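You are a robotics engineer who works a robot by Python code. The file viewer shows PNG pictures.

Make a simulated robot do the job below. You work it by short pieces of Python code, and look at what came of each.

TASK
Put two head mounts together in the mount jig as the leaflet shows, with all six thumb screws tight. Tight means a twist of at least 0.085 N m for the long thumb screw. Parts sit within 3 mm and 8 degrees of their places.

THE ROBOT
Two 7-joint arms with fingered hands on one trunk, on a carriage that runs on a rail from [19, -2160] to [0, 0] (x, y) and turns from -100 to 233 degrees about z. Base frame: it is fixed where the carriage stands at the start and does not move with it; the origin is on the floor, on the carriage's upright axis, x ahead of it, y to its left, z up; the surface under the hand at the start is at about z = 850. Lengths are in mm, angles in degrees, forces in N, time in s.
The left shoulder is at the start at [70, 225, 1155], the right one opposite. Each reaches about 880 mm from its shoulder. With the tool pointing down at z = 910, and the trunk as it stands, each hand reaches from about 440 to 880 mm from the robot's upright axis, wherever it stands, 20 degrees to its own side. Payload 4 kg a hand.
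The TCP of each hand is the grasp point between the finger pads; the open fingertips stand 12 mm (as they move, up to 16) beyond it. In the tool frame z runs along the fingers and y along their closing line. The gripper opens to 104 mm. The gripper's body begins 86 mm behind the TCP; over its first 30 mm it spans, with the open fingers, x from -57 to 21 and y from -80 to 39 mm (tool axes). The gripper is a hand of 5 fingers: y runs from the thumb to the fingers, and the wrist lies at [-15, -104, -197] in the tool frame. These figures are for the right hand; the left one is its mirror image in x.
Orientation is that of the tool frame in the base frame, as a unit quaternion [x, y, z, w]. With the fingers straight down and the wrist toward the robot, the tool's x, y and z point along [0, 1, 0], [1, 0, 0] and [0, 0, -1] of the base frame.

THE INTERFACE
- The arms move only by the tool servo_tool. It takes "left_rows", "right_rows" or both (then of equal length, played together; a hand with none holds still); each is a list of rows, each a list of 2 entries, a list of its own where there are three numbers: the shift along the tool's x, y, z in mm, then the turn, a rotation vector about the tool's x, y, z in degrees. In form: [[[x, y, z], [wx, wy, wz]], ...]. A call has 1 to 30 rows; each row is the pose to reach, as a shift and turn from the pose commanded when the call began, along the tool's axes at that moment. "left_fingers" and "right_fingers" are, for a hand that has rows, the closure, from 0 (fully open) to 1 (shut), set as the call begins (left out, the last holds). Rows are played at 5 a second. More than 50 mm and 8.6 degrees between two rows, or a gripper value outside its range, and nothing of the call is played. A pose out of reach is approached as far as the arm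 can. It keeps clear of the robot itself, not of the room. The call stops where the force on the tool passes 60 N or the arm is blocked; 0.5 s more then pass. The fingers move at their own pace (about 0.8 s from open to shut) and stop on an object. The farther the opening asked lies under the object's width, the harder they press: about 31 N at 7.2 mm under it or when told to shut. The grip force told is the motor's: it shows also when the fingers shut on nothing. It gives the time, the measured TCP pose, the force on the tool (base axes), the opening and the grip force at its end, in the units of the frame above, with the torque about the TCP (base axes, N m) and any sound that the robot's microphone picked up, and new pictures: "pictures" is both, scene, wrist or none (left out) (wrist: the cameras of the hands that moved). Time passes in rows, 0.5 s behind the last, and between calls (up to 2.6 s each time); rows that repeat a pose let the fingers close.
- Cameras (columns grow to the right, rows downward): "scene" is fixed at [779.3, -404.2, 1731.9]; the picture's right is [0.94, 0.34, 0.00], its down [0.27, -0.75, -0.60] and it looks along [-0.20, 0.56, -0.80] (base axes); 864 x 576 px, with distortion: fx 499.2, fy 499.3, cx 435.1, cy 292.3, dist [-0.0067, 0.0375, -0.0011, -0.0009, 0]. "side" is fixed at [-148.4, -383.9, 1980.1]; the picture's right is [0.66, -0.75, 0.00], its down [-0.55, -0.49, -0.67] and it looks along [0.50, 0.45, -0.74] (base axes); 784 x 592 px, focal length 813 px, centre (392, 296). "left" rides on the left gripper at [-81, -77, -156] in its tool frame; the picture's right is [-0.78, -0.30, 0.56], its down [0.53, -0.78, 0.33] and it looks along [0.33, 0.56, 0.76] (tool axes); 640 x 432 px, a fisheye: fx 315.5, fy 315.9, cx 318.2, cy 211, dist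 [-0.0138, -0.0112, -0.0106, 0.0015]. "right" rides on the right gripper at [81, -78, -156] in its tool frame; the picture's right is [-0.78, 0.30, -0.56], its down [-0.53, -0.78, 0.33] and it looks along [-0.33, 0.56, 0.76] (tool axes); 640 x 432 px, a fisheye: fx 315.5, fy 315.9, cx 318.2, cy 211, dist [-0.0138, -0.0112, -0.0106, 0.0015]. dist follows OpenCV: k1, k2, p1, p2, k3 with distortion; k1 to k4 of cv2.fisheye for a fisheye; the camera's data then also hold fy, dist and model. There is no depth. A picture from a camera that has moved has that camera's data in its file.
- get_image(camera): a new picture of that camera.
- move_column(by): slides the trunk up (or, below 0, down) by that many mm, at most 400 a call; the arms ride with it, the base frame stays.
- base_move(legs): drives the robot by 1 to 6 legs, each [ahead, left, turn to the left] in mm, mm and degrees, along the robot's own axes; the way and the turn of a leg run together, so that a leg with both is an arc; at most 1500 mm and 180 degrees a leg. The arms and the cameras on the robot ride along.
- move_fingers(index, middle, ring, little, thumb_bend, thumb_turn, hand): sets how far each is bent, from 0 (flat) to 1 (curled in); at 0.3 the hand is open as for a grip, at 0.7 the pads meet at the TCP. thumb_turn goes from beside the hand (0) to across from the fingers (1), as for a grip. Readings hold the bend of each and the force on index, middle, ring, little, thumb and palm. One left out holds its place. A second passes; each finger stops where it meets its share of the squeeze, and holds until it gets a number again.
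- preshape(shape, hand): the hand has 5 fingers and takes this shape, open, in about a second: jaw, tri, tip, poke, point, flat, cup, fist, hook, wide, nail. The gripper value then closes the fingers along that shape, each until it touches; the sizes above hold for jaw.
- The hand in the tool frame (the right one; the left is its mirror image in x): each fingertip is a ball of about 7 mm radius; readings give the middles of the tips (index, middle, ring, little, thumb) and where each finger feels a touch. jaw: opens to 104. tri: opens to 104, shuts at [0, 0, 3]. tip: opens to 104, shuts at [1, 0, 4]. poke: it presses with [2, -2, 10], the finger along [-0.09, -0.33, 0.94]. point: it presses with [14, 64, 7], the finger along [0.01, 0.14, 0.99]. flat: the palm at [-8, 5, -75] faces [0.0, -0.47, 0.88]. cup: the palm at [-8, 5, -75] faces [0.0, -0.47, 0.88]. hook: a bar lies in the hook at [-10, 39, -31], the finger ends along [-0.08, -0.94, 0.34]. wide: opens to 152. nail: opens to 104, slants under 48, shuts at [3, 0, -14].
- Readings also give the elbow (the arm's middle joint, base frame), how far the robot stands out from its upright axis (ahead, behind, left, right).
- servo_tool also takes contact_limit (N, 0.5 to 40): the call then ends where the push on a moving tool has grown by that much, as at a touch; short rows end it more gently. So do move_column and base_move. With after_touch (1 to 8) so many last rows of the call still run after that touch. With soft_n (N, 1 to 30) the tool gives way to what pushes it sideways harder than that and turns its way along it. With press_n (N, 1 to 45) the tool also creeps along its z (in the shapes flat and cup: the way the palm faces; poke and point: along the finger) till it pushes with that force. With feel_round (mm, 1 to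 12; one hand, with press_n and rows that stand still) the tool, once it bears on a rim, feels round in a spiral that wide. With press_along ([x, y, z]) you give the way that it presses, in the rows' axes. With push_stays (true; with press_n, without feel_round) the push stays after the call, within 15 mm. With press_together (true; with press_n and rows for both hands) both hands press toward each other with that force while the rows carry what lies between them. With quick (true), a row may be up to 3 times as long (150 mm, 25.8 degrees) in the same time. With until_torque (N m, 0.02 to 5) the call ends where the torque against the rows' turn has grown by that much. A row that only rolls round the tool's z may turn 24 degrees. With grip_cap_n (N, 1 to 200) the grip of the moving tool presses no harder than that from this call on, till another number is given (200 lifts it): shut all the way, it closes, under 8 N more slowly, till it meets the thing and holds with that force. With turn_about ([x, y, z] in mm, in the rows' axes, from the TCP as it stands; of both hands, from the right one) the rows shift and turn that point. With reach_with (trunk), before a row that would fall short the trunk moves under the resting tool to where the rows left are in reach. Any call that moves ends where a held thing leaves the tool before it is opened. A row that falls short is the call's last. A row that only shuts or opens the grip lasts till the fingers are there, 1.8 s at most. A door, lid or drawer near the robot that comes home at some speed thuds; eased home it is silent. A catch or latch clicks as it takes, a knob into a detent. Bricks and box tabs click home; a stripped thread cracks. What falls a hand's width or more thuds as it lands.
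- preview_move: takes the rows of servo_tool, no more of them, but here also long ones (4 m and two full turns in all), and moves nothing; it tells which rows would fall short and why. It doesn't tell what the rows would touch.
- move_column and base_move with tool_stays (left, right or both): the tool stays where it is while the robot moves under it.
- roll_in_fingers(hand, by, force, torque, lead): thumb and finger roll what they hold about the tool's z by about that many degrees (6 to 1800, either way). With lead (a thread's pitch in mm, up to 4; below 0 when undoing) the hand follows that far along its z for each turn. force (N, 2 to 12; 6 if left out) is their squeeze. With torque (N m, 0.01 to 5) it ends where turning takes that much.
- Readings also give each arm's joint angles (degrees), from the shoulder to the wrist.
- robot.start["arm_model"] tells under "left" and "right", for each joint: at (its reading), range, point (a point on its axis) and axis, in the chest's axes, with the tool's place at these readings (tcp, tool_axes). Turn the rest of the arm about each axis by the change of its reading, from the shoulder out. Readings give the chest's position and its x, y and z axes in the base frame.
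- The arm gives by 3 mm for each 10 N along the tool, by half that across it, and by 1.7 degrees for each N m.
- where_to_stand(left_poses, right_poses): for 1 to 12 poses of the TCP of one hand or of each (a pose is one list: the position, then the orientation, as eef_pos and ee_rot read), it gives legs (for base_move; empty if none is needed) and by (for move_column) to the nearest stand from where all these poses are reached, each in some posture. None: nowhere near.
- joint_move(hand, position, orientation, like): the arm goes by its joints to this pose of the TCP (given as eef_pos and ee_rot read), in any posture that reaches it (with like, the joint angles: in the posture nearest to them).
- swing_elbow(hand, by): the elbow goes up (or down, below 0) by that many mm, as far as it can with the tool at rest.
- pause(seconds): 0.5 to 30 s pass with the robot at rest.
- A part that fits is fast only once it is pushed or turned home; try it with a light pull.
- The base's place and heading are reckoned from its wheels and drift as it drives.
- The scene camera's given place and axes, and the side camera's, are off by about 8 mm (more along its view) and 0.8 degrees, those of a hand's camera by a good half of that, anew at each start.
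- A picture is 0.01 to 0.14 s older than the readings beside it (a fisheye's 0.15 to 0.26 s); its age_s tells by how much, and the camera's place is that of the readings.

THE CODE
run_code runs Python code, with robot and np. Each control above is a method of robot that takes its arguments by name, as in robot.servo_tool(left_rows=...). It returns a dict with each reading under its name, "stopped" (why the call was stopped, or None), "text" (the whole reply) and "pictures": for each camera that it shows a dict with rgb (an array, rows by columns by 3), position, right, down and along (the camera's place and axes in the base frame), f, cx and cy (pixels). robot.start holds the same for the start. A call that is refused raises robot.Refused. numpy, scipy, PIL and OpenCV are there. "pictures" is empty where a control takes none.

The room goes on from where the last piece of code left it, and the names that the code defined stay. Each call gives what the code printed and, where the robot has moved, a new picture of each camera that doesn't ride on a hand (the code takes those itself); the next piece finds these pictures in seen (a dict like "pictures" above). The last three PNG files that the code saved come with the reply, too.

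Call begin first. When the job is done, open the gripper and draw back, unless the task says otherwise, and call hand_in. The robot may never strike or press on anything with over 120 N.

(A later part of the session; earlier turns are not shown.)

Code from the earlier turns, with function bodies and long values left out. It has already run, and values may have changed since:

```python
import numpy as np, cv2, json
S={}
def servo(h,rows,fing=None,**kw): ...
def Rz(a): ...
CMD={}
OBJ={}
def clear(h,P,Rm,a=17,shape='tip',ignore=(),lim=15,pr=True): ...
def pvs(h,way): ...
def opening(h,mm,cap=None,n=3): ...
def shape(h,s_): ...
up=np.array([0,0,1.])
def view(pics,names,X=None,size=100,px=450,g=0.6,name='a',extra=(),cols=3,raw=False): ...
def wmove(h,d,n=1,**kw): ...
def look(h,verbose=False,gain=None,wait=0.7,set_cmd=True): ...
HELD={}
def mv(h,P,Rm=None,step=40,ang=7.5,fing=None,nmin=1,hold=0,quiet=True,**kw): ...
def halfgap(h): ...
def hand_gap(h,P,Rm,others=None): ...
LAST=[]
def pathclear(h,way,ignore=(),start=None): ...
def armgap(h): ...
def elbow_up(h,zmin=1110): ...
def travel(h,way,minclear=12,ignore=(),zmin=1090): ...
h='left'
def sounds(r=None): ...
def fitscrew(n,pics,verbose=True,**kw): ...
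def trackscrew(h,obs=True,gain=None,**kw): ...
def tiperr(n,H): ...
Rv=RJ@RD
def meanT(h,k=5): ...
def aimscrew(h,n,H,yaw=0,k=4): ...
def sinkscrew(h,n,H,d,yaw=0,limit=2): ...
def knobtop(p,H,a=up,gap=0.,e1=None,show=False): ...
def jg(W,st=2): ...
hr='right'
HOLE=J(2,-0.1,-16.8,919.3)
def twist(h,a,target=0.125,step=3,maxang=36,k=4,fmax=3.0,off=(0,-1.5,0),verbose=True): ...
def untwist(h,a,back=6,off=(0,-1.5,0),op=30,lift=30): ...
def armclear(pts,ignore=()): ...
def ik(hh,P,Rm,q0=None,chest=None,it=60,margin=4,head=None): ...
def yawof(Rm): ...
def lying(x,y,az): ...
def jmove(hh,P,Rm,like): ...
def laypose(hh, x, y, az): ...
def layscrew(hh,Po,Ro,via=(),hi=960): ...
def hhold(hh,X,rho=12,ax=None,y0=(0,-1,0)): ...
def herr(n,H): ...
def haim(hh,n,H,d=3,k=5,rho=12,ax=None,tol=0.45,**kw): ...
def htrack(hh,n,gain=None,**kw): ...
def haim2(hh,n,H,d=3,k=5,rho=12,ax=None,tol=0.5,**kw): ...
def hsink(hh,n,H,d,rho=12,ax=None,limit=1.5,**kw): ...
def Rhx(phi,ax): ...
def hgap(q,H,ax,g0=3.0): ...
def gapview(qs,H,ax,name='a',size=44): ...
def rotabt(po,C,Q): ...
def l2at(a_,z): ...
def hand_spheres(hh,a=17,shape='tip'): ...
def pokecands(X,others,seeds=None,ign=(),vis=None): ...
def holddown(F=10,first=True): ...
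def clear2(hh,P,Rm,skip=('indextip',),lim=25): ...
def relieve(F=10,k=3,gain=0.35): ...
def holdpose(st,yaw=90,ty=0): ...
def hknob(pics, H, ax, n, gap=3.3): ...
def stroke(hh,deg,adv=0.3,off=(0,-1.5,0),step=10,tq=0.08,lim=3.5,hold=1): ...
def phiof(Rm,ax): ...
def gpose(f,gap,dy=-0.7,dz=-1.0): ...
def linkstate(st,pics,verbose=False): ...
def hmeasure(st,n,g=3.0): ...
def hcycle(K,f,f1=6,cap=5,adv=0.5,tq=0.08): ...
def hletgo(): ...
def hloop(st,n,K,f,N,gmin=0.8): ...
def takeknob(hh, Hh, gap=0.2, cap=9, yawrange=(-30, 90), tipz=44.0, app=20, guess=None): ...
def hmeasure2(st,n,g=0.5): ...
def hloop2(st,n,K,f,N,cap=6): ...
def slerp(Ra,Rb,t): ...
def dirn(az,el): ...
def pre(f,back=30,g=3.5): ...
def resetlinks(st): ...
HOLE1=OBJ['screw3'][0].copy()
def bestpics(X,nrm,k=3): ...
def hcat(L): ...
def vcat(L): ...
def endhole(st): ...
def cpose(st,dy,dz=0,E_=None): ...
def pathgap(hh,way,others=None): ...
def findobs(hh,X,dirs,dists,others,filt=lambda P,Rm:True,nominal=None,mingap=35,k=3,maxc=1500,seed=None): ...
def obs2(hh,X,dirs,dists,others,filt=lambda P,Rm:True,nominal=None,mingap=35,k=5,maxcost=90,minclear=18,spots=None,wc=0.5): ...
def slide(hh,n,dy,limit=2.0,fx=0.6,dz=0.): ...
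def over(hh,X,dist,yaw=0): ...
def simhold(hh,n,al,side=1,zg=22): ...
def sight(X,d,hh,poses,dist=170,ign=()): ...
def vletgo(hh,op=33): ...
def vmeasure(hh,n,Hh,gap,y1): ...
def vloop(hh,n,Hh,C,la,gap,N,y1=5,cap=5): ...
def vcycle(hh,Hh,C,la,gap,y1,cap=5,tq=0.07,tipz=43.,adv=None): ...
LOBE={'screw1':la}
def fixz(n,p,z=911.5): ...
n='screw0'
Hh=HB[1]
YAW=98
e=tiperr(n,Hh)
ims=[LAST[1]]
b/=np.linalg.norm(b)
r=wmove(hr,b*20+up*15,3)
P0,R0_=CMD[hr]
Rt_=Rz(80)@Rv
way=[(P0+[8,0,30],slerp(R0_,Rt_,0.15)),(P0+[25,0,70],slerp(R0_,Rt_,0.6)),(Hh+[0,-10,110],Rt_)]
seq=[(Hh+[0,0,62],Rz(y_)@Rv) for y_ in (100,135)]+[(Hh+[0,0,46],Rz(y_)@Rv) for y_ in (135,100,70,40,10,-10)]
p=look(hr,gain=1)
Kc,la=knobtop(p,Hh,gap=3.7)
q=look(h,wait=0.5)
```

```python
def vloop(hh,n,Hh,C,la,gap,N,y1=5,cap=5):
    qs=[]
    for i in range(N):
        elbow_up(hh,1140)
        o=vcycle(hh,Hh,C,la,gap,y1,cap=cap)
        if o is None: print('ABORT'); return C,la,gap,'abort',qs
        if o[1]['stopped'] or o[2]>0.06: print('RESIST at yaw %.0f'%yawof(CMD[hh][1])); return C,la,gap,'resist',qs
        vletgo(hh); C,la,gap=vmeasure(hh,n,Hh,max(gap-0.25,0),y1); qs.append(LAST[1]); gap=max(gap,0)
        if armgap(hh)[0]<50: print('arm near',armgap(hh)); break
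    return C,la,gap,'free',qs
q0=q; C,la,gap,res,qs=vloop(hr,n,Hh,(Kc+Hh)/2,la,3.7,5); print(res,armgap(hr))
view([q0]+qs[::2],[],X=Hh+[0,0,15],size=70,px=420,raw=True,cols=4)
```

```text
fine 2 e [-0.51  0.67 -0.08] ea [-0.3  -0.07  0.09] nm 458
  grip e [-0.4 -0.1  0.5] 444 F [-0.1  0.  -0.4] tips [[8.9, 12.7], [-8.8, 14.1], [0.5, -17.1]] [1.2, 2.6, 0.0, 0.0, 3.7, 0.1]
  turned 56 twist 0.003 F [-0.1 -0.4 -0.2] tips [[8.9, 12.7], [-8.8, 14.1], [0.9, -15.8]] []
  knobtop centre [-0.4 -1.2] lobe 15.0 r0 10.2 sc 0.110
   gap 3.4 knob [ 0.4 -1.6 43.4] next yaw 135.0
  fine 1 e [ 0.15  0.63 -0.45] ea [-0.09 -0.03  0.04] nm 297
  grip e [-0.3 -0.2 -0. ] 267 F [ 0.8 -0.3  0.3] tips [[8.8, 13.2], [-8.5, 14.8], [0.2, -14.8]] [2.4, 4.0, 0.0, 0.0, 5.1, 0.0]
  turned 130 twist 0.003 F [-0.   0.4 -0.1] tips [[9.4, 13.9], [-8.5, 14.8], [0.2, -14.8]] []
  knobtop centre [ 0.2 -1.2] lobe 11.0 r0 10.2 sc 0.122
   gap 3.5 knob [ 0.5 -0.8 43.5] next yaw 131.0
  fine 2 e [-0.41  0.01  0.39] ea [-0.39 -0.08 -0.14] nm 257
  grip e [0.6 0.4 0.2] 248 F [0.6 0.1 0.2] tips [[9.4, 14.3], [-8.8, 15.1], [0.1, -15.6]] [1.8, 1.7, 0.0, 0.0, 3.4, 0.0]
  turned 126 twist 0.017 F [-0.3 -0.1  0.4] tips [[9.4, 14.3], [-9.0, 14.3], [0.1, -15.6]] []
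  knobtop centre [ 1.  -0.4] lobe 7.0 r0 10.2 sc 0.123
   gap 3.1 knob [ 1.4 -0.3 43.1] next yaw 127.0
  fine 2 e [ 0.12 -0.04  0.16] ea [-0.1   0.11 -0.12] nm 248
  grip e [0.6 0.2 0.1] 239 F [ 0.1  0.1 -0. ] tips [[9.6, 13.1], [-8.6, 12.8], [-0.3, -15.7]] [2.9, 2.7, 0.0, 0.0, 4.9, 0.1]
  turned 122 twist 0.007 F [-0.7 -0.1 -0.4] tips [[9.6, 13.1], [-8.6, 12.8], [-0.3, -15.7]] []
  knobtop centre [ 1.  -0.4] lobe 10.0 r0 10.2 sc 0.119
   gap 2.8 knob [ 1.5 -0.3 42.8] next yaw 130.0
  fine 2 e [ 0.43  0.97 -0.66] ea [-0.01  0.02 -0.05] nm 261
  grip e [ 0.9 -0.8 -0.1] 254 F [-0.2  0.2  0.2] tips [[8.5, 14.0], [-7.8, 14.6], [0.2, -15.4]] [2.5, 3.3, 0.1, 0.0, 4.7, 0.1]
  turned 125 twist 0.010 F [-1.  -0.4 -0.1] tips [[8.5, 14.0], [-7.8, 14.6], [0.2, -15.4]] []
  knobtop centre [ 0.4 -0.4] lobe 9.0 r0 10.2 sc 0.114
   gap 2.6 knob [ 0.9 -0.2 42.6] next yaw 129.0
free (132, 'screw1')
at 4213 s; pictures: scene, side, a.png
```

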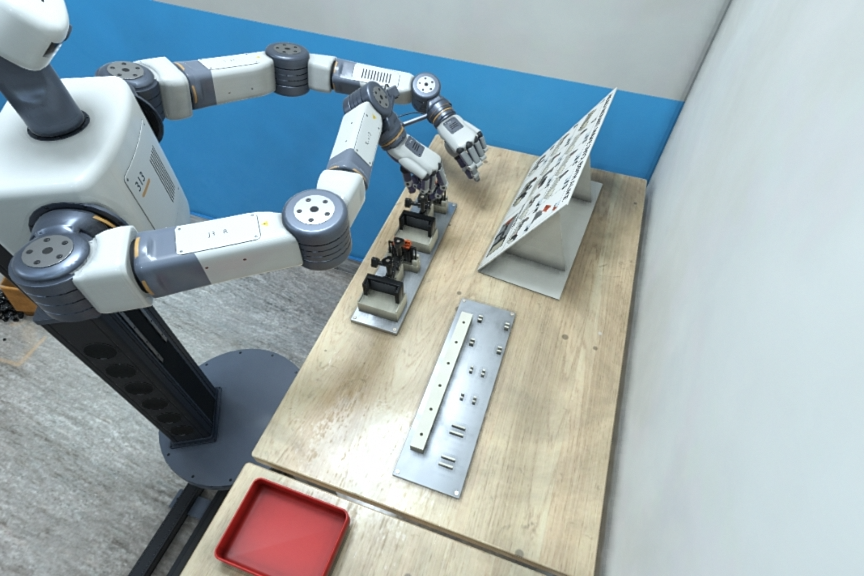

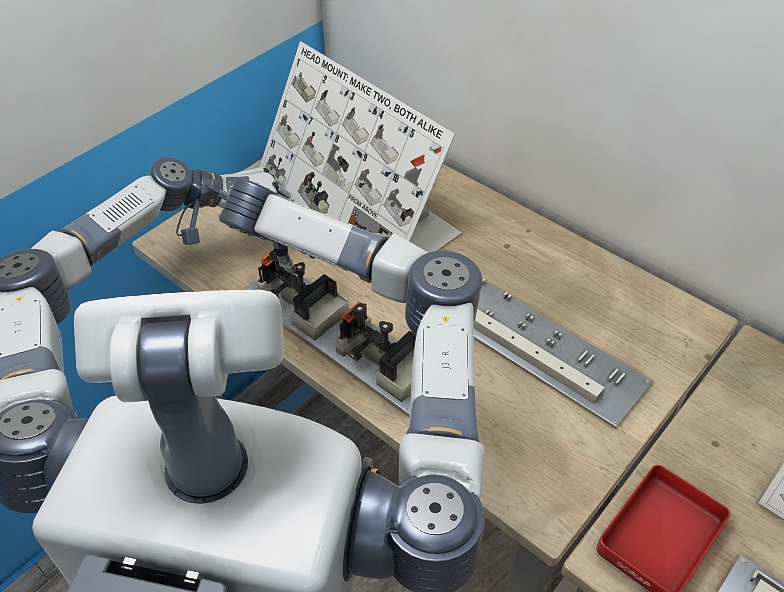

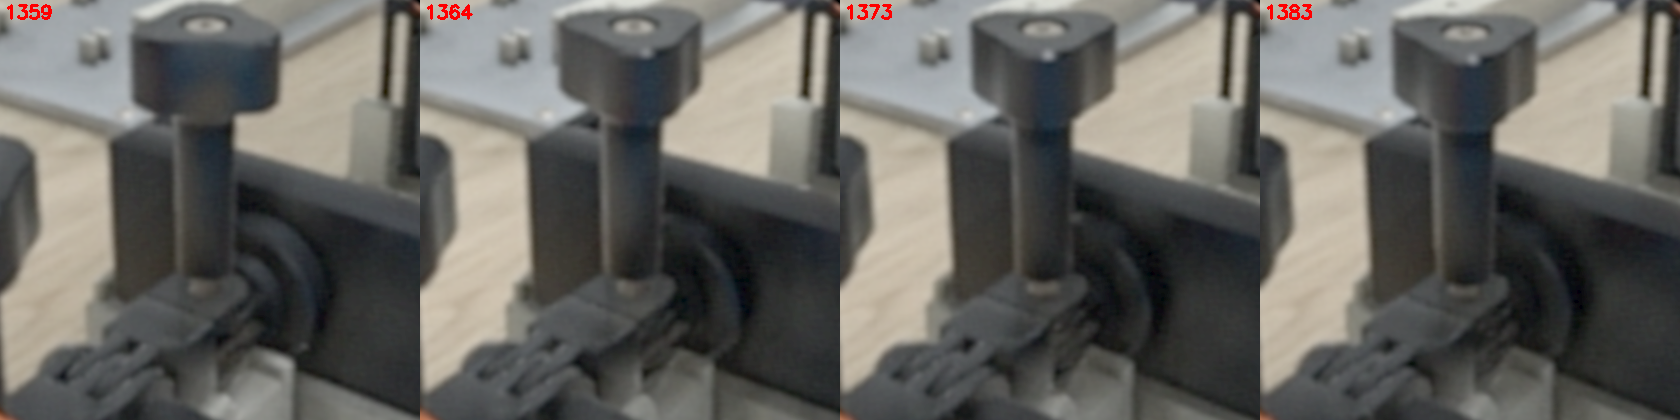

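```python
q0=qs[-1]; C,la,gap,res,qs=vloop(hr,n,Hh,C,la,gap,9); print(res,armgap(hr))
q=look(h,wait=0.5); view([q0]+qs[-2:]+[q],[],X=Hh+[0,0,15],size=70,px=420,raw=True,cols=4)
```

```text
fine 2 e [ 0.06 -0.53 -0.12] ea [-0.1   0.21 -0.03] nm 240
  grip e [ 0.4 -0.1 -0.1] 218 F [-0.2 -0.3  0.9] tips [[9.4, 12.8], [-9.1, 12.6], [-0.1, -16.7]] [1.2, 2.2, 0.0, 0.0, 3.5, 0.0]
  turned 124 twist 0.017 F [-0.5  0.1  0.2] tips [[8.6, 12.7], [-8.8, 11.9], [-0.7, -15.8]] []
  knobtop centre [-0.  -0.2] lobe 5.0 r0 10.2 sc 0.107
   gap 2.2 knob [ 0.7  0.2 42.2] next yaw 125.0
  fine 1 e [ 0.01  0.45 -0.19] ea [ 0.11 -0.15 -0.15] nm 238
  grip e [ 0.1  0.1 -0.2] 221 F [-0.4 -0.1  0. ] tips [[8.8, 11.1], [-9.6, 11.1], [0.7, -18.6]] [3.7, 1.9, 0.0, 0.0, 5.2, 0.1]
  turned 120 twist 0.023 F [-0.6 -0.5 -0.5] tips [[9.4, 10.7], [-9.7, 11.6], [0.4, -18.2]] []
  knobtop centre [-0.2 -0.8] lobe 19.0 r0 10.2 sc 0.135
   gap 2.1 knob [ 0.2 -0.5 42.1] next yaw 19.0
  fine 1 e [ 0.33 -0.53 -0.17] ea [-0.11 -0.09 -0.04] nm 753
  grip e [-0.7  0.2  0.1] 790 F [-0.1  0.2  0.4] tips [[8.8, 12.7], [-7.3, 15.0], [0.4, -14.6]] [2.2, 3.6, 0.0, 0.0, 4.8, 0.1]
  turned 14 twist 0.020 F [-0.1 -0.1  0.5] tips [[8.8, 12.7], [-7.3, 15.0], [0.4, -14.6]] []
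  knobtop centre [-0.6 -0.6] lobe 4.0 r0 10.2 sc 0.113
   gap 1.5 knob [ 0.6 -1.5 41.5] next yaw 124.0
  fine 2 e [-0.19  0.52 -0.31] ea [-0.06 -0.23 -0.31] nm 244
  grip e [-0.5  0.2 -0.2] 217 F [0.4 0.2 0.5] tips [[7.9, 10.6], [-8.8, 11.7], [-0.1, -16.0]] [1.7, 3.8, 0.0, 0.1, 4.8, 0.0]
  turned 119 twist 0.020 F [-0.5  0.3  0. ] tips [[8.5, 11.8], [-8.8, 11.7], [0.2, -16.7]] []
  knobtop centre [-0.6 -1.6] lobe 15.0 r0 10.2 sc 0.106
   gap 1.8 knob [-0.4 -1.5 41.8] next yaw 135.0
  fine 2 e [ 0.69 -0.3  -0.49] ea [0.02 0.14 0.17] nm 285
  grip e [ 0.5 -0.2 -0. ] 270 F [-0.4  0.2  0.3] tips [[9.4, 12.5], [-9.1, 13.7], [0.3, -15.6]] [1.2, 3.0, 0.0, 0.0, 3.7, 0.0]
  turned 130 twist 0.013 F [-0.2  0.1  0. ] tips [[8.4, 13.7], [-9.1, 13.7], [0.3, -15.6]] []
  knobtop centre [ 0.6 -1.4] lobe 118.0 r0 10.2 sc 0.112
   gap 1.4 knob [ 1.1 -1.3 41.4] next yaw 118.0
  fine 2 e [-0.03  0.21 -0.37] ea [ 0.22 -0.02 -0.07] nm 213
  grip e [ 0.8 -0.9  0.2] 205 F [-1.1  0.3  0.4] tips [[7.4, 12.0], [-9.4, 13.8], [-1.1, -17.2]] [2.9, 3.0, 0.0, 0.0, 4.4, 0.0]
  turned 113 twist 0.007 F [-0.5  0.6  2.5] tips [[7.4, 12.0], [-9.4, 13.8], [-0.5, -16.6]] []
  knobtop centre [ 0.8 -1.4] lobe 13.0 r0 10.2 sc 0.113
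   gap 1.3 knob [ 0.9 -1.  41.3] next yaw 133.0
  fine 2 e [-0.04  0.16  0.2 ] ea [ 0.17 -0.04  0.25] nm 263
  grip e [ 0.1  0.6 -0.3] 251 F [0.2 0.4 0. ] tips [[8.3, 9.6], [-8.7, 13.7], [-0.2, -17.0]] [3.3, 2.2, 0.0, 0.0, 5.0, 0.0]
  turned 128 twist 0.027 F [-0.5  0.3  0.4] tips [[8.3, 9.6], [-8.7, 13.7], [-0.2, -17.0]] []
  knobtop centre [-0.6 -1.2] lobe 9.0 r0 10.2 sc 0.117
   gap 1.0 knob [-0.1 -1.1 41. ] next yaw 129.0
  fine 2 e [0.13 0.9  0.71] ea [ 0.19 -0.04 -0.02] nm 250
  grip e [ 0.6 -0.4  0.1] 238 F [-0.6  0.   0.4] tips [[9.9, 13.2], [-8.1, 14.0], [-0.3, -15.7]] [2.5, 3.3, 0.0, 0.0, 4.9, 0.0]
  turned 124 twist 0.017 F [-0.6  0.2  0.7] tips [[9.4, 11.3], [-9.5, 14.1], [-0.3, -15.7]] []
  knobtop centre [ 0.8 -1.2] lobe 3.0 r0 10.2 sc 0.112
   gap 0.6 knob [ 1.2 -1.1 40.6] next yaw 123.0
  fine 2 e [1.13 0.06 0.67] ea [ 0.17 -0.21 -0.25] nm 241
  grip e [ 0.7 -0.2 -0.7] 211 F [0.  0.7 0.6] tips [[9.4, 11.5], [-7.7, 11.8], [0.1, -16.9]] [3.4, 2.4, 0.1, 0.1, 4.8, 0.0]
  stop: stopped in row 9 (right hand): the torque grew by the amount asked; the commanded pose is now the measured one
  turned 72 twist 0.067 F [-1.2 -0.3  0.4] tips [[8.8, 13.6], [-8.7, 11.0], [-1.0, -15.9]] []
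RESIST at yaw 51
resist (142, 'screw0')
at 4391 s; pictures: scene, side, a.png
```

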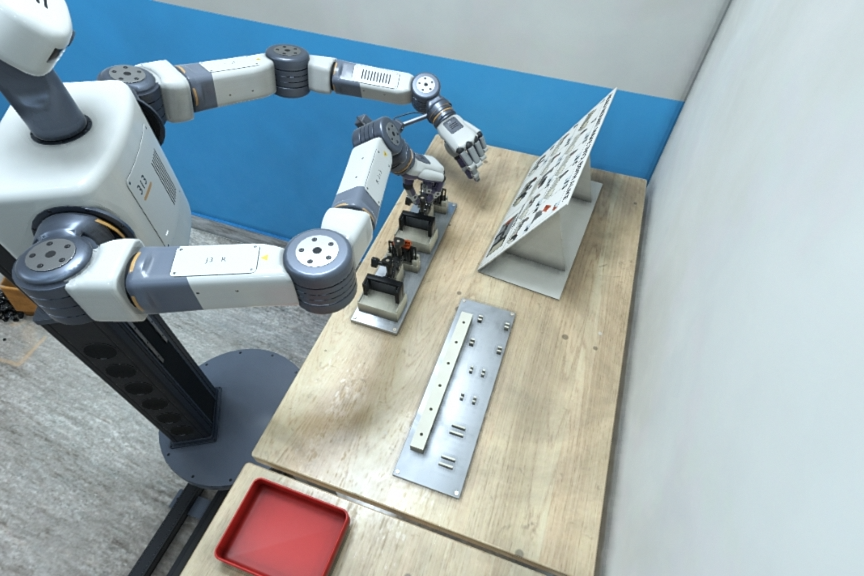

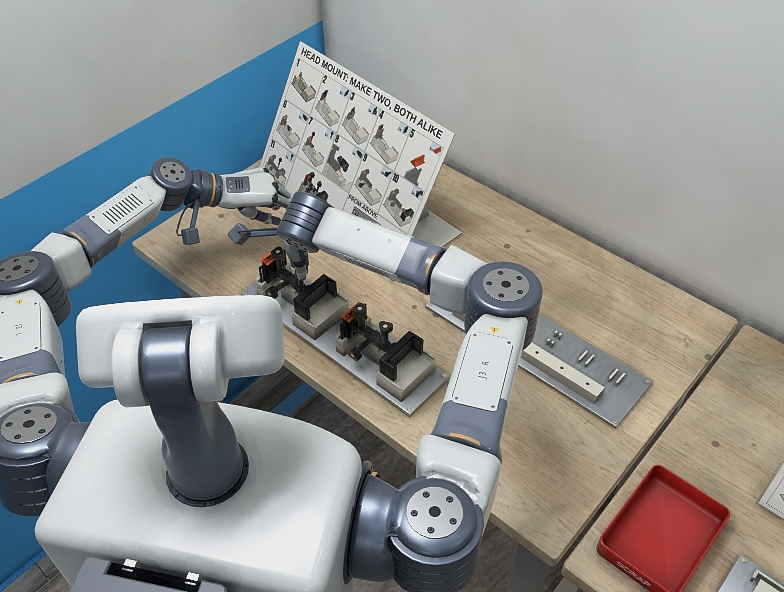

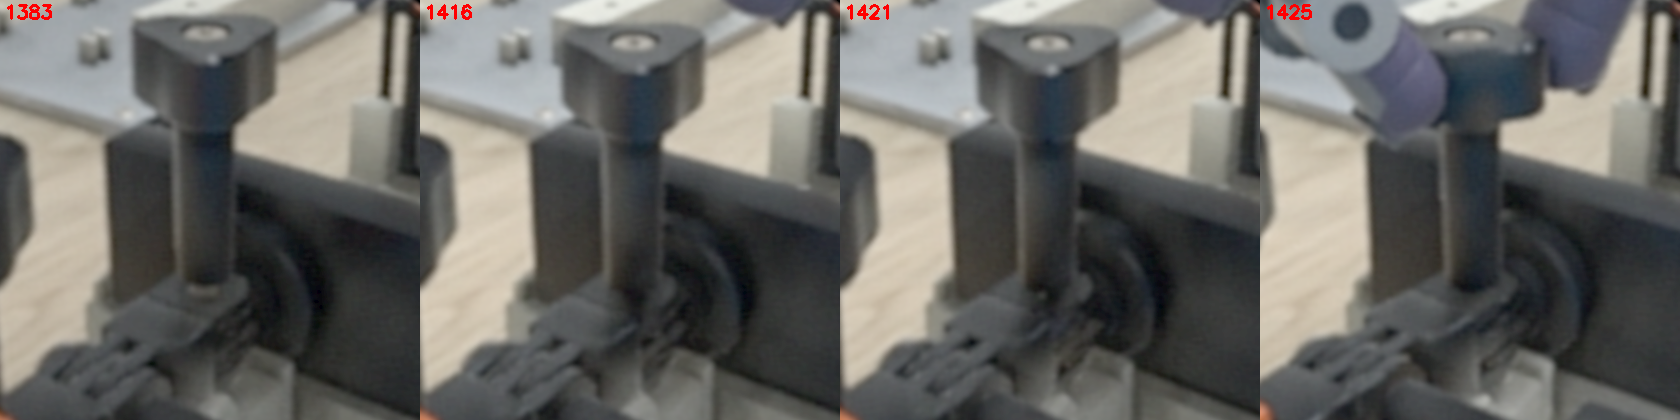

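```python
r=servo(hr,[[[0,0,0],[0,0,0]]]*6,1.0,grip_cap_n=9); T,F=meanT(hr,6); print(T,F,S['right_finger forces'])
t,ang=twist(hr,up,target=0.14,step=2.5,maxang=28); print(t,ang)
p=look(hr,gain=1); q=look(h,wait=0.5); view([p,q],[],X=Hh+[0,0,15],size=110,px=520,raw=True,cols=2)
```

```text
[0.007 0.002 0.107] [-0.35  -0.067  0.217] [8.6, 2.7, 0.0, 0.0, 9.5, 0.0]
  ang 2.5 twist 0.140 T [0.01 0.01 0.14] F [-0.9 -0.5  0.3] ff 9.0 2.4 9.9 tips [[9.1, 12.1], [-8.7, 11.0], [-0.6, -15.9]] []
0.14 2.5
at 4403 s; pictures: scene, side, a.png
```

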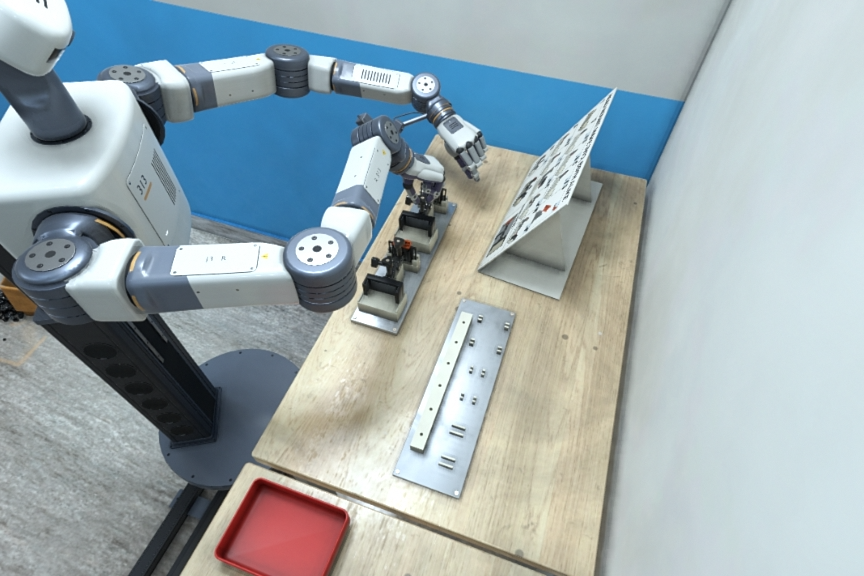

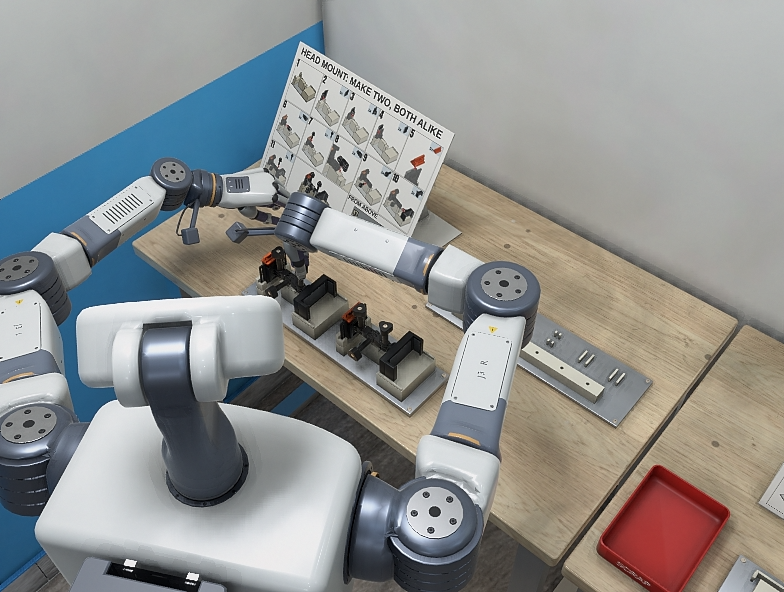

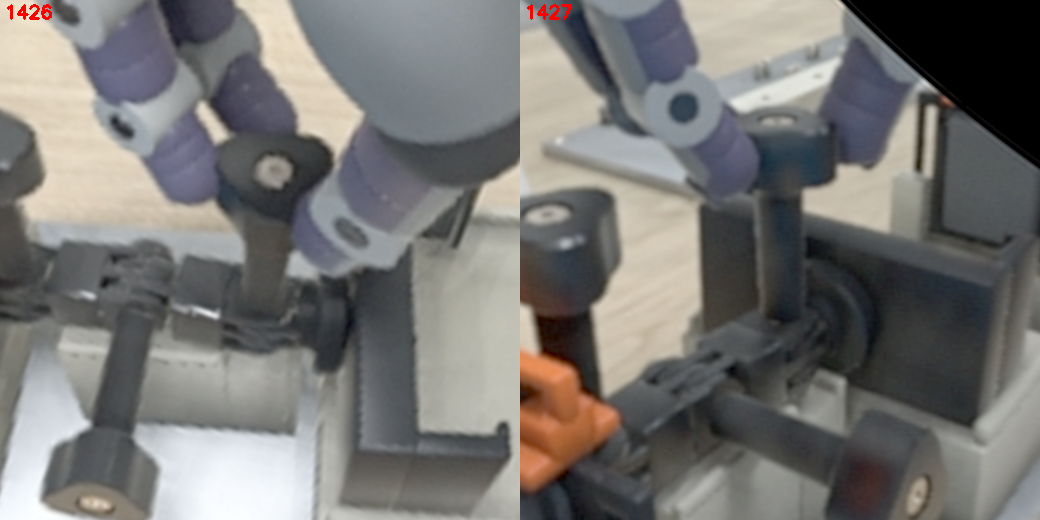

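```python
untwist(hr,up,back=8,op=31,lift=30); T,F=meanT(hr,8); print('zero',T,F)
C,la,gap=vmeasure(hr,n,Hh,0.5,5); LOBE['screw0']=la; VP=list(LAST)
# move the left camera away before the right hand goes to the first knob
way=[(CMD[h][0]+[0,30,70],CMD[h][1]),(np.array([470,640,1030.]),slerp(CMD[h][1],Rz(-20)@Rv,0.6))]
VP.append(look(h,gain=1)); travel(h,way,zmin=1100); VP.append(look(h,gain=1))
opening(hr,33); travel(hr,[(Hh+[0,0,80],Rz(40)@Rv),(HOLE1+[0,0,74],Rz(29)@Rv)],minclear=8,zmin=1140); print(hand_gap(hr,HOLE1+[0,0,44],Rz(15)@Rv))
p=look(hr,gain=1); Kc,la3=knobtop(p,HOLE1,gap=0.2); VP.append(p); view([p],[],X=HOLE1+[0,-25,10],size=160,px=600,raw=True)
```

```text
eased: twist 0.050 [-0.5  0.   0. ]
  open 30.8 [0.0, 0.1, 0.0, 0.1, 0.0, 0.0] []
[]
zero [-0.002  0.004 -0.002] [0.087 0.1   0.125]
  knobtop centre [-0.6 -0.4] lobe 75.0 r0 10.2 sc 0.157
   gap 0.5 knob [-0.1 -0.1 40.5] next yaw 75.0
  at [ 470.  640. 1030.] elbow [62.1, 549.6, 1186.1] clear (99,) arm (48, 'sidewall')
  at [481. 442. 993.] elbow [429.8, 62.2, 1185.4] clear (19.4, 'screw3', 'middletip') arm (150, 'screw1')
74.94177958923112
  knobtop centre [ 0.8 -0.8] lobe 28.0 r0 10.2 sc 0.149
at 4422 s; pictures: scene, side, a.png
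```

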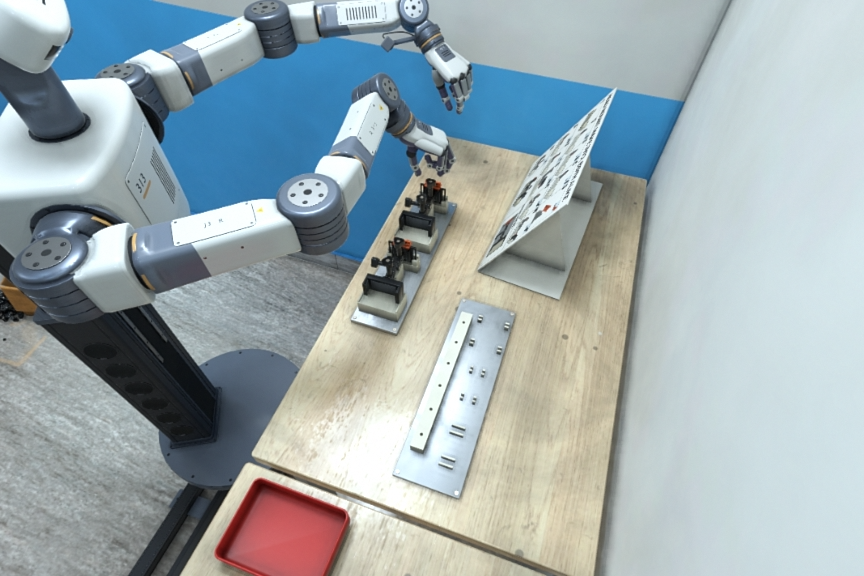

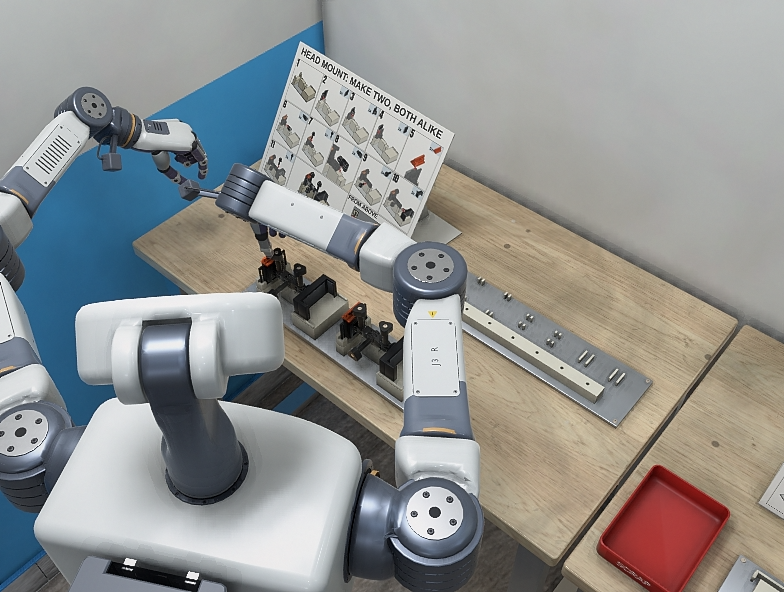

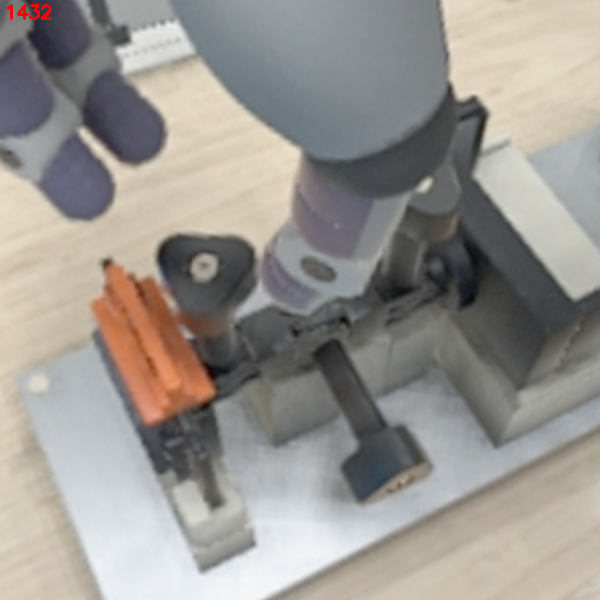

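```python
print(clear(hr,HOLE1+[0,0,44],Rz(28)@Rv,24,'tri',pr=False,ignore=['screw3'],lim=15),clear(hr,HOLE1+[0,0,44],Rz(0)@Rv,15,'tri',pr=False,ignore=['screw3'],lim=15),pvs(hr,[(HOLE1+[0,0,44],Rz(28)@Rv),(HOLE1+[0,0,44],Rz(-5)@Rv)]))
p,la=takeknob(hr,HOLE1,cap=9)
t,ang=twist(hr,up,target=0.135,step=3,maxang=33); print(t,ang)
```

```text
[(2.0, 'capB', 'indextip'), (9.3, 'plateB', 'indextip')] [(1.4, 'capB', 'indextip'), (9.4, 'plateB', 'indextip')] ok
  knobtop centre [ 0.6 -0.6] lobe 27.0 r0 10.2 sc 0.153
  fine 2 e [ 0.02  0.34 -0.31] ea [-0.09  0.08  0.12] nm 859
  fine 2 e [ 1.27  0.22 -0.  ] ea [-0.09  0.08  0.13] nm 891
  cap 4 [ 0.    -0.013  0.007] [-0.  -0.6 -0.6] [1.9, 1.8, 0.0, 0.0, 2.9, 0.0] [[7.9, 14.2, 4.2], [-8.8, 11.0, 4.3], [-0.2, -17.1, 2.5]]
  cap 9 [-0.02   0.007 -0.027] [ 0.1 -0.7  0.3] [3.2, 3.1, 0.0, 0.0, 5.8, 0.1] [[8.9, 14.3, 4.4], [-9.0, 9.8, 3.8], [0.1, -16.1, 2.3]]
  ang 3 twist -0.012 T [-0.02  0.01 -0.01] F [-0.3  0.3  0. ] ff 3.6 2.5 5.9 tips [[8.9, 14.3], [-9.0, 9.8], [0.1, -16.1]] []
  ang 6 twist 0.043 T [-0.02  0.02  0.04] F [-0.6 -0.4  0.2] ff 3.7 2.5 6.0 tips [[8.9, 14.3], [-9.0, 9.8], [0.1, -16.1]] []
  ang 9 twist 0.038 T [ 0.01 -0.    0.04] F [-0.2 -0.6  0.4] ff 5.5 2.8 8.4 tips [[8.9, 14.3], [-8.7, 8.5], [0.2, -14.3]] []
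  ang 12 twist 0.080 T [-0.    0.01  0.08] F [ 0.  -0.2  0.1] ff 6.3 3.0 8.2 tips [[9.4, 13.2], [-8.7, 8.5], [-0.2, -16.4]] []
  ang 15 twist 0.110 T [-0.02 -0.    0.11] F [-0.2 -0.6 -0.2] ff 7.5 3.5 9.4 tips [[8.9, 12.7], [-8.7, 8.5], [0.7, -15.4]] []
  ang 18 twist 0.155 T [-0.    0.    0.16] F [-0.1 -0.7  0. ] ff 8.3 4.4 9.9 tips [[9.6, 12.7], [-8.7, 8.5], [-1.0, -15.2]] []
0.155 18
at 4461 s; pictures: scene, side
```

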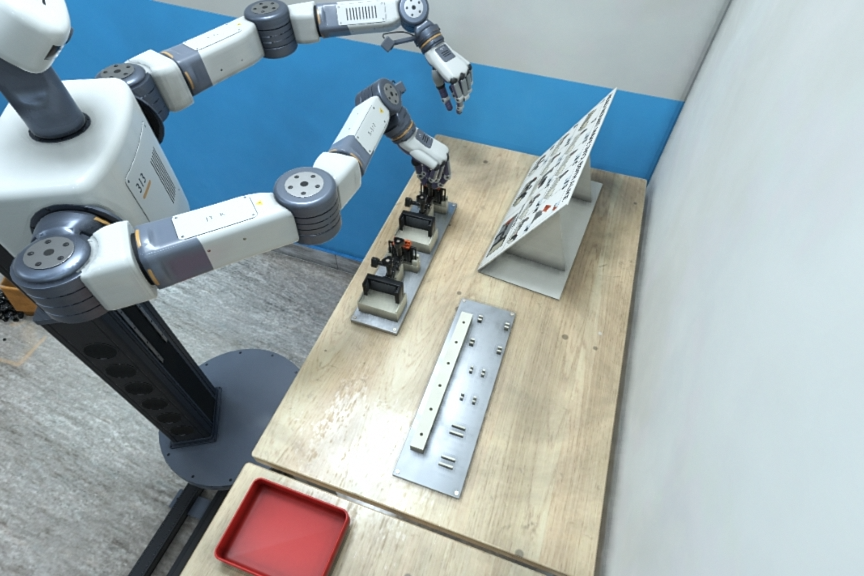

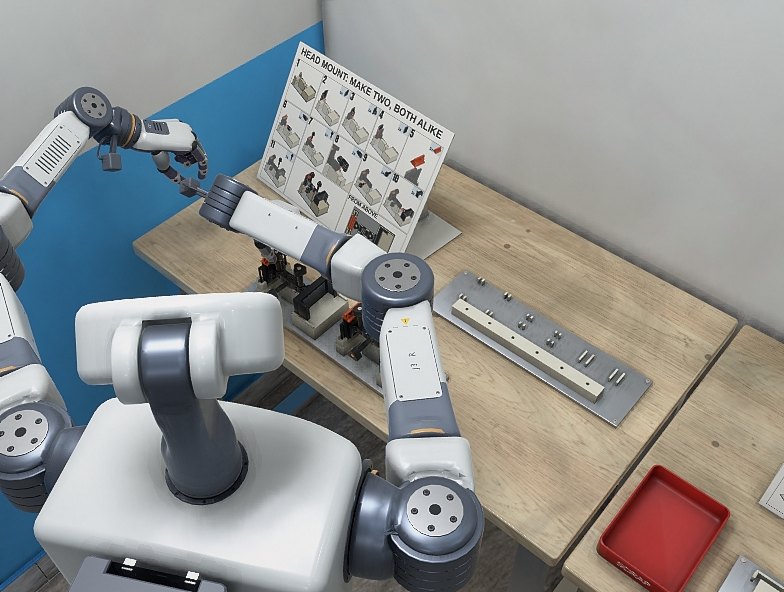

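```python
untwist(hr,up,back=9,op=32,lift=30); p=look(hr,gain=1); Kc,la3=knobtop(p,HOLE1,gap=0.2); VP.append(p)
print(jg(HOLE,2))
opening(hr,33); travel(hr,[(HOLE1+[0,-10,100],Rz(25)@Rv),(HOLE+[0,0,100],Rz(27)@Rv),(HOLE+[0,0,74],Rz(27)@Rv)],minclear=8,zmin=1120)
p=look(hr,gain=1); Kc,la2=knobtop(p,HOLE,gap=0.2); VP2=[p]; view([VP[-1]],[],X=HOLE1+[0,-10,10],size=130,px=520,raw=True,name='b'); view([p],[],X=HOLE+[0,-10,10],size=130,px=520,raw=True)
print(pvs(hr,[(HOLE+[0,0,44],Rz(27)@Rv),(HOLE+[0,0,44],Rz(-5)@Rv)]))
```

```text
eased: twist 0.080 [-0.7 -0.1 -0.4]
  open 31.0 [0.1, 0.1, 0.1, 0.1, 0.1, 0.1] []
[]
  knobtop centre [ 0.2 -0. ] lobe 28.0 r0 10.2 sc 0.144
[ -0.1 -16.8 919.3]
  at [483. 242. 993.] elbow [509.0, -117.4, 1180.9] clear (19.0, 'screw2', 'indextip') arm (166, 'screw0')
  knobtop centre [-0.   0.4] lobe 35.0 r0 10.2 sc 0.132
ok
at 4473 s; pictures: scene, side, b.png, a.png
```

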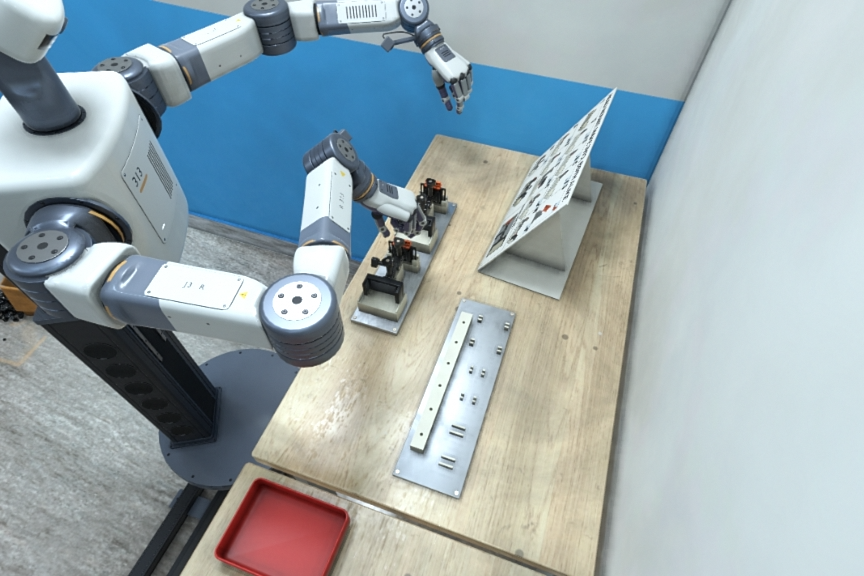

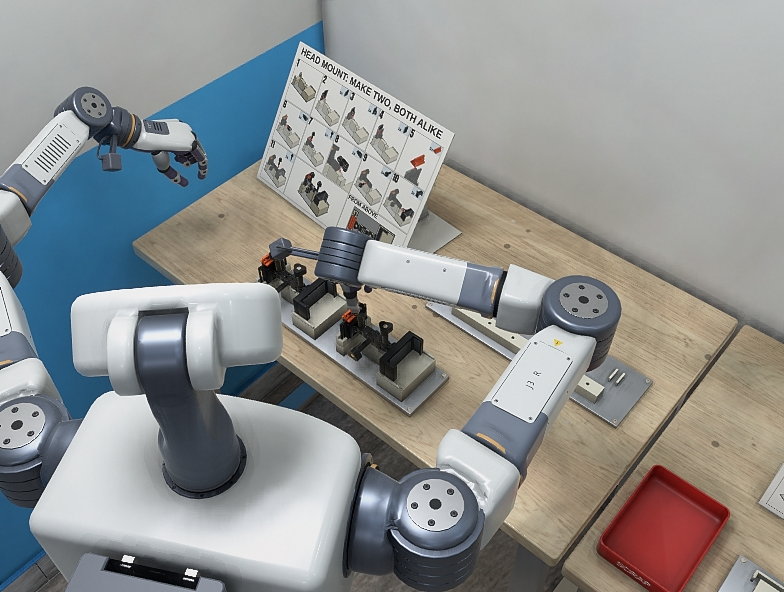

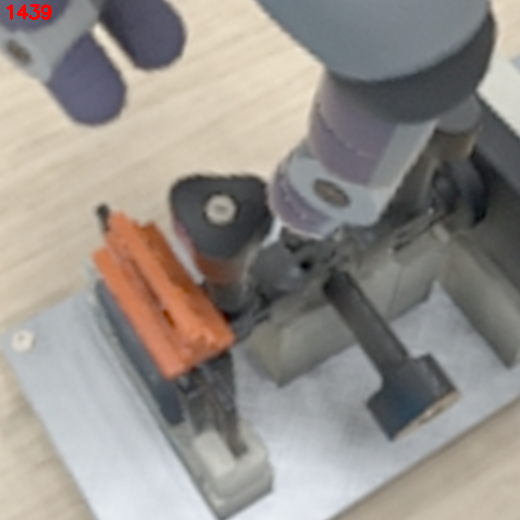

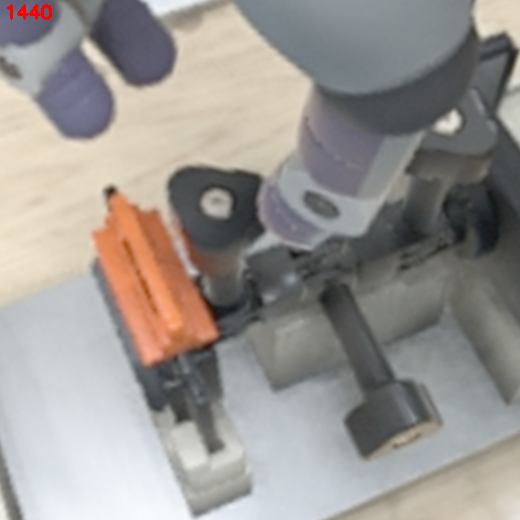

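```python
p,la=takeknob(hr,HOLE,cap=9)
t,ang=twist(hr,up,target=0.135,step=3,maxang=36); print(t,ang)
```

```text
knobtop centre [0.2 0.2] lobe 33.0 r0 10.2 sc 0.146
  fine 2 e [ 0.3  -0.01  0.68] ea [ 0.02 -0.01  0.03] nm 381
  fine 2 e [-0.15 -0.05  0.42] ea [ 0.04 -0.02  0.02] nm 367
  cap 4 [ 0.023 -0.003 -0.003] [ 0.6 -0.2  0.2] [1.7, 2.9, 0.1, 0.0, 3.8, 0.0] [[9.0, 12.6, 4.1], [-8.8, 13.2, 5.1], [-0.4, -16.7, 2.6]]
  cap 9 [-0.003  0.007 -0.003] [ 0.1 -0.2  0.3] [2.1, 4.9, 0.1, 0.0, 6.9, 0.1] [[9.1, 11.8, 4.9], [-8.8, 13.2, 5.1], [0.9, -16.2, 2.8]]
  ang 3 twist 0.007 T [0.   0.02 0.01] F [ 0.1 -0.2 -0. ] ff 3.7 4.4 7.5 tips [[10.5, 12.4], [-10.0, 11.9], [0.0, -15.0]] []
  ang 6 twist 0.018 T [-0.02 -0.01  0.02] F [-0.1 -0.4  0.4] ff 5.0 5.3 7.9 tips [[9.4, 11.2], [-10.0, 11.9], [-1.5, -14.6]] []
  ang 9 twist 0.050 T [0.01 0.01 0.05] F [-0.5 -0.4  0.9] ff 6.3 5.6 6.8 tips [[8.9, 11.3], [-9.4, 12.4], [-1.5, -14.6]] []
  ang 12 twist 0.090 T [-0.02 -0.02  0.09] F [-0.3 -0.5  1.6] ff 9.2 6.9 9.3 tips [[8.9, 11.3], [-9.4, 12.4], [-1.5, -14.6]] []
  ang 15 twist 0.123 T [-0.01  0.01  0.12] F [-0.3 -0.8  0.2] ff 10.0 6.7 9.2 tips [[8.9, 11.3], [-8.7, 12.0], [0.4, -14.8]] []
  ang 18 twist 0.157 T [-0.01  0.01  0.16] F [-0.2 -0.2  0.3] ff 9.4 4.5 9.1 tips [[8.9, 11.3], [-10.6, 11.9], [-1.9, -14.6]] []
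0.15666666666666665 18
at 4513 s; pictures: scene, side
```

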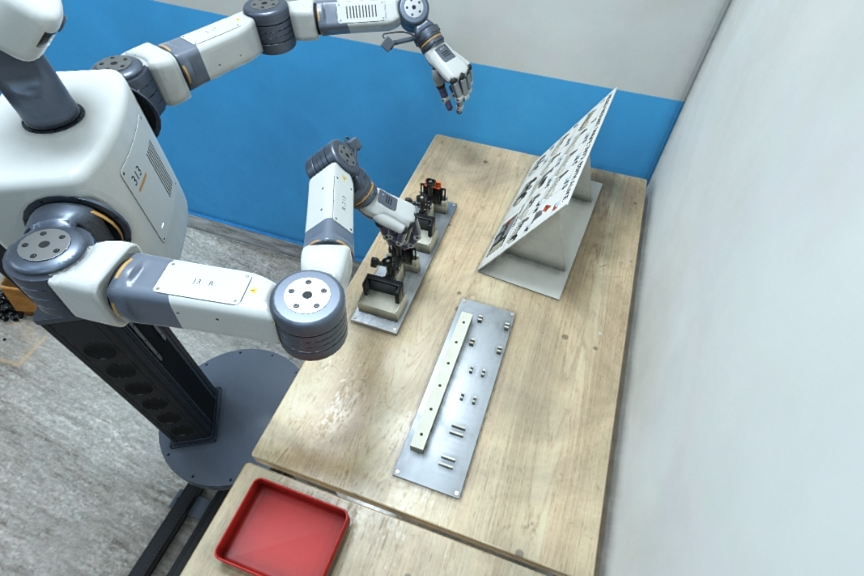

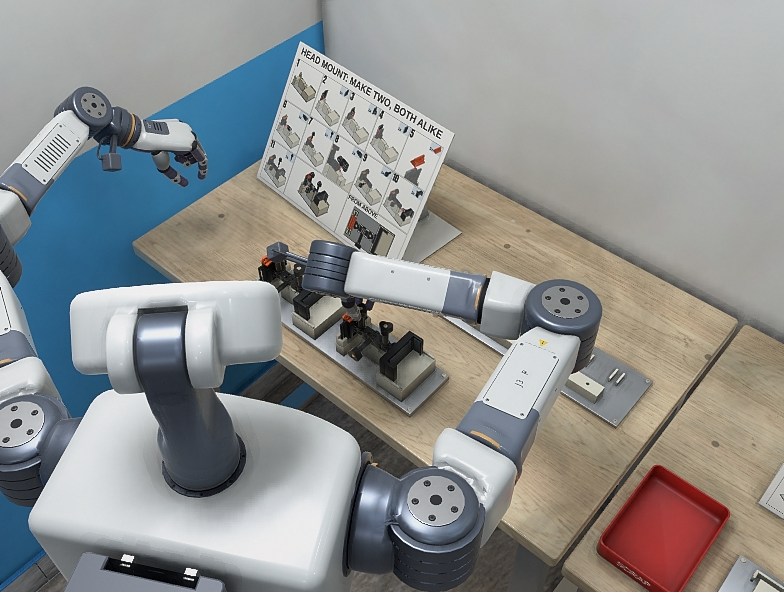

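```python
untwist(hr,up,back=9,op=32,lift=30); p=look(hr,gain=1); Kc,la2=knobtop(p,HOLE,gap=0.2); VP2.append(p)
travel(hr,[(HOLE+[0,-10,110],Rz(25)@Rv),(np.array([560,60,1050.]),Rz(40)@Rv)],zmin=1120); VP2.append(look(hr,gain=1))
for k in ('plateA','sliderA','padB','capA','plateB','sliderB','padA','capB'): print(k,jg(OBJ[k][0],2 if k in('plateA','sliderA','padB','capA') else 1))
```

```text
eased: twist 0.080 [-0.6 -0.3  0.8]
  open 30.6 [0.1, 0.0, 0.0, 0.1, 0.0, 0.0] []
[]
  knobtop centre [-0.   0.2] lobe 25.0 r0 10.2 sc 0.135
  at [ 560.   60. 1050.] elbow [464.4, -336.6, 1196.7] clear (99,) arm (218, 'screw1')
plateA [  0.4   0.5 886.5]
sliderA [ -0.3  -2.  895.4]
padB [ -0.3   1.4 891.3]
capA [ -0.8   0.2 937.2]
plateB [ -0.3  -0.2 886.1]
sliderB [ -0.2  -3.2 895.8]
padA [  0.    2.3 891.1]
capB [ -0.4  -0.7 936.2]
at 4523 s; pictures: scene, side
```

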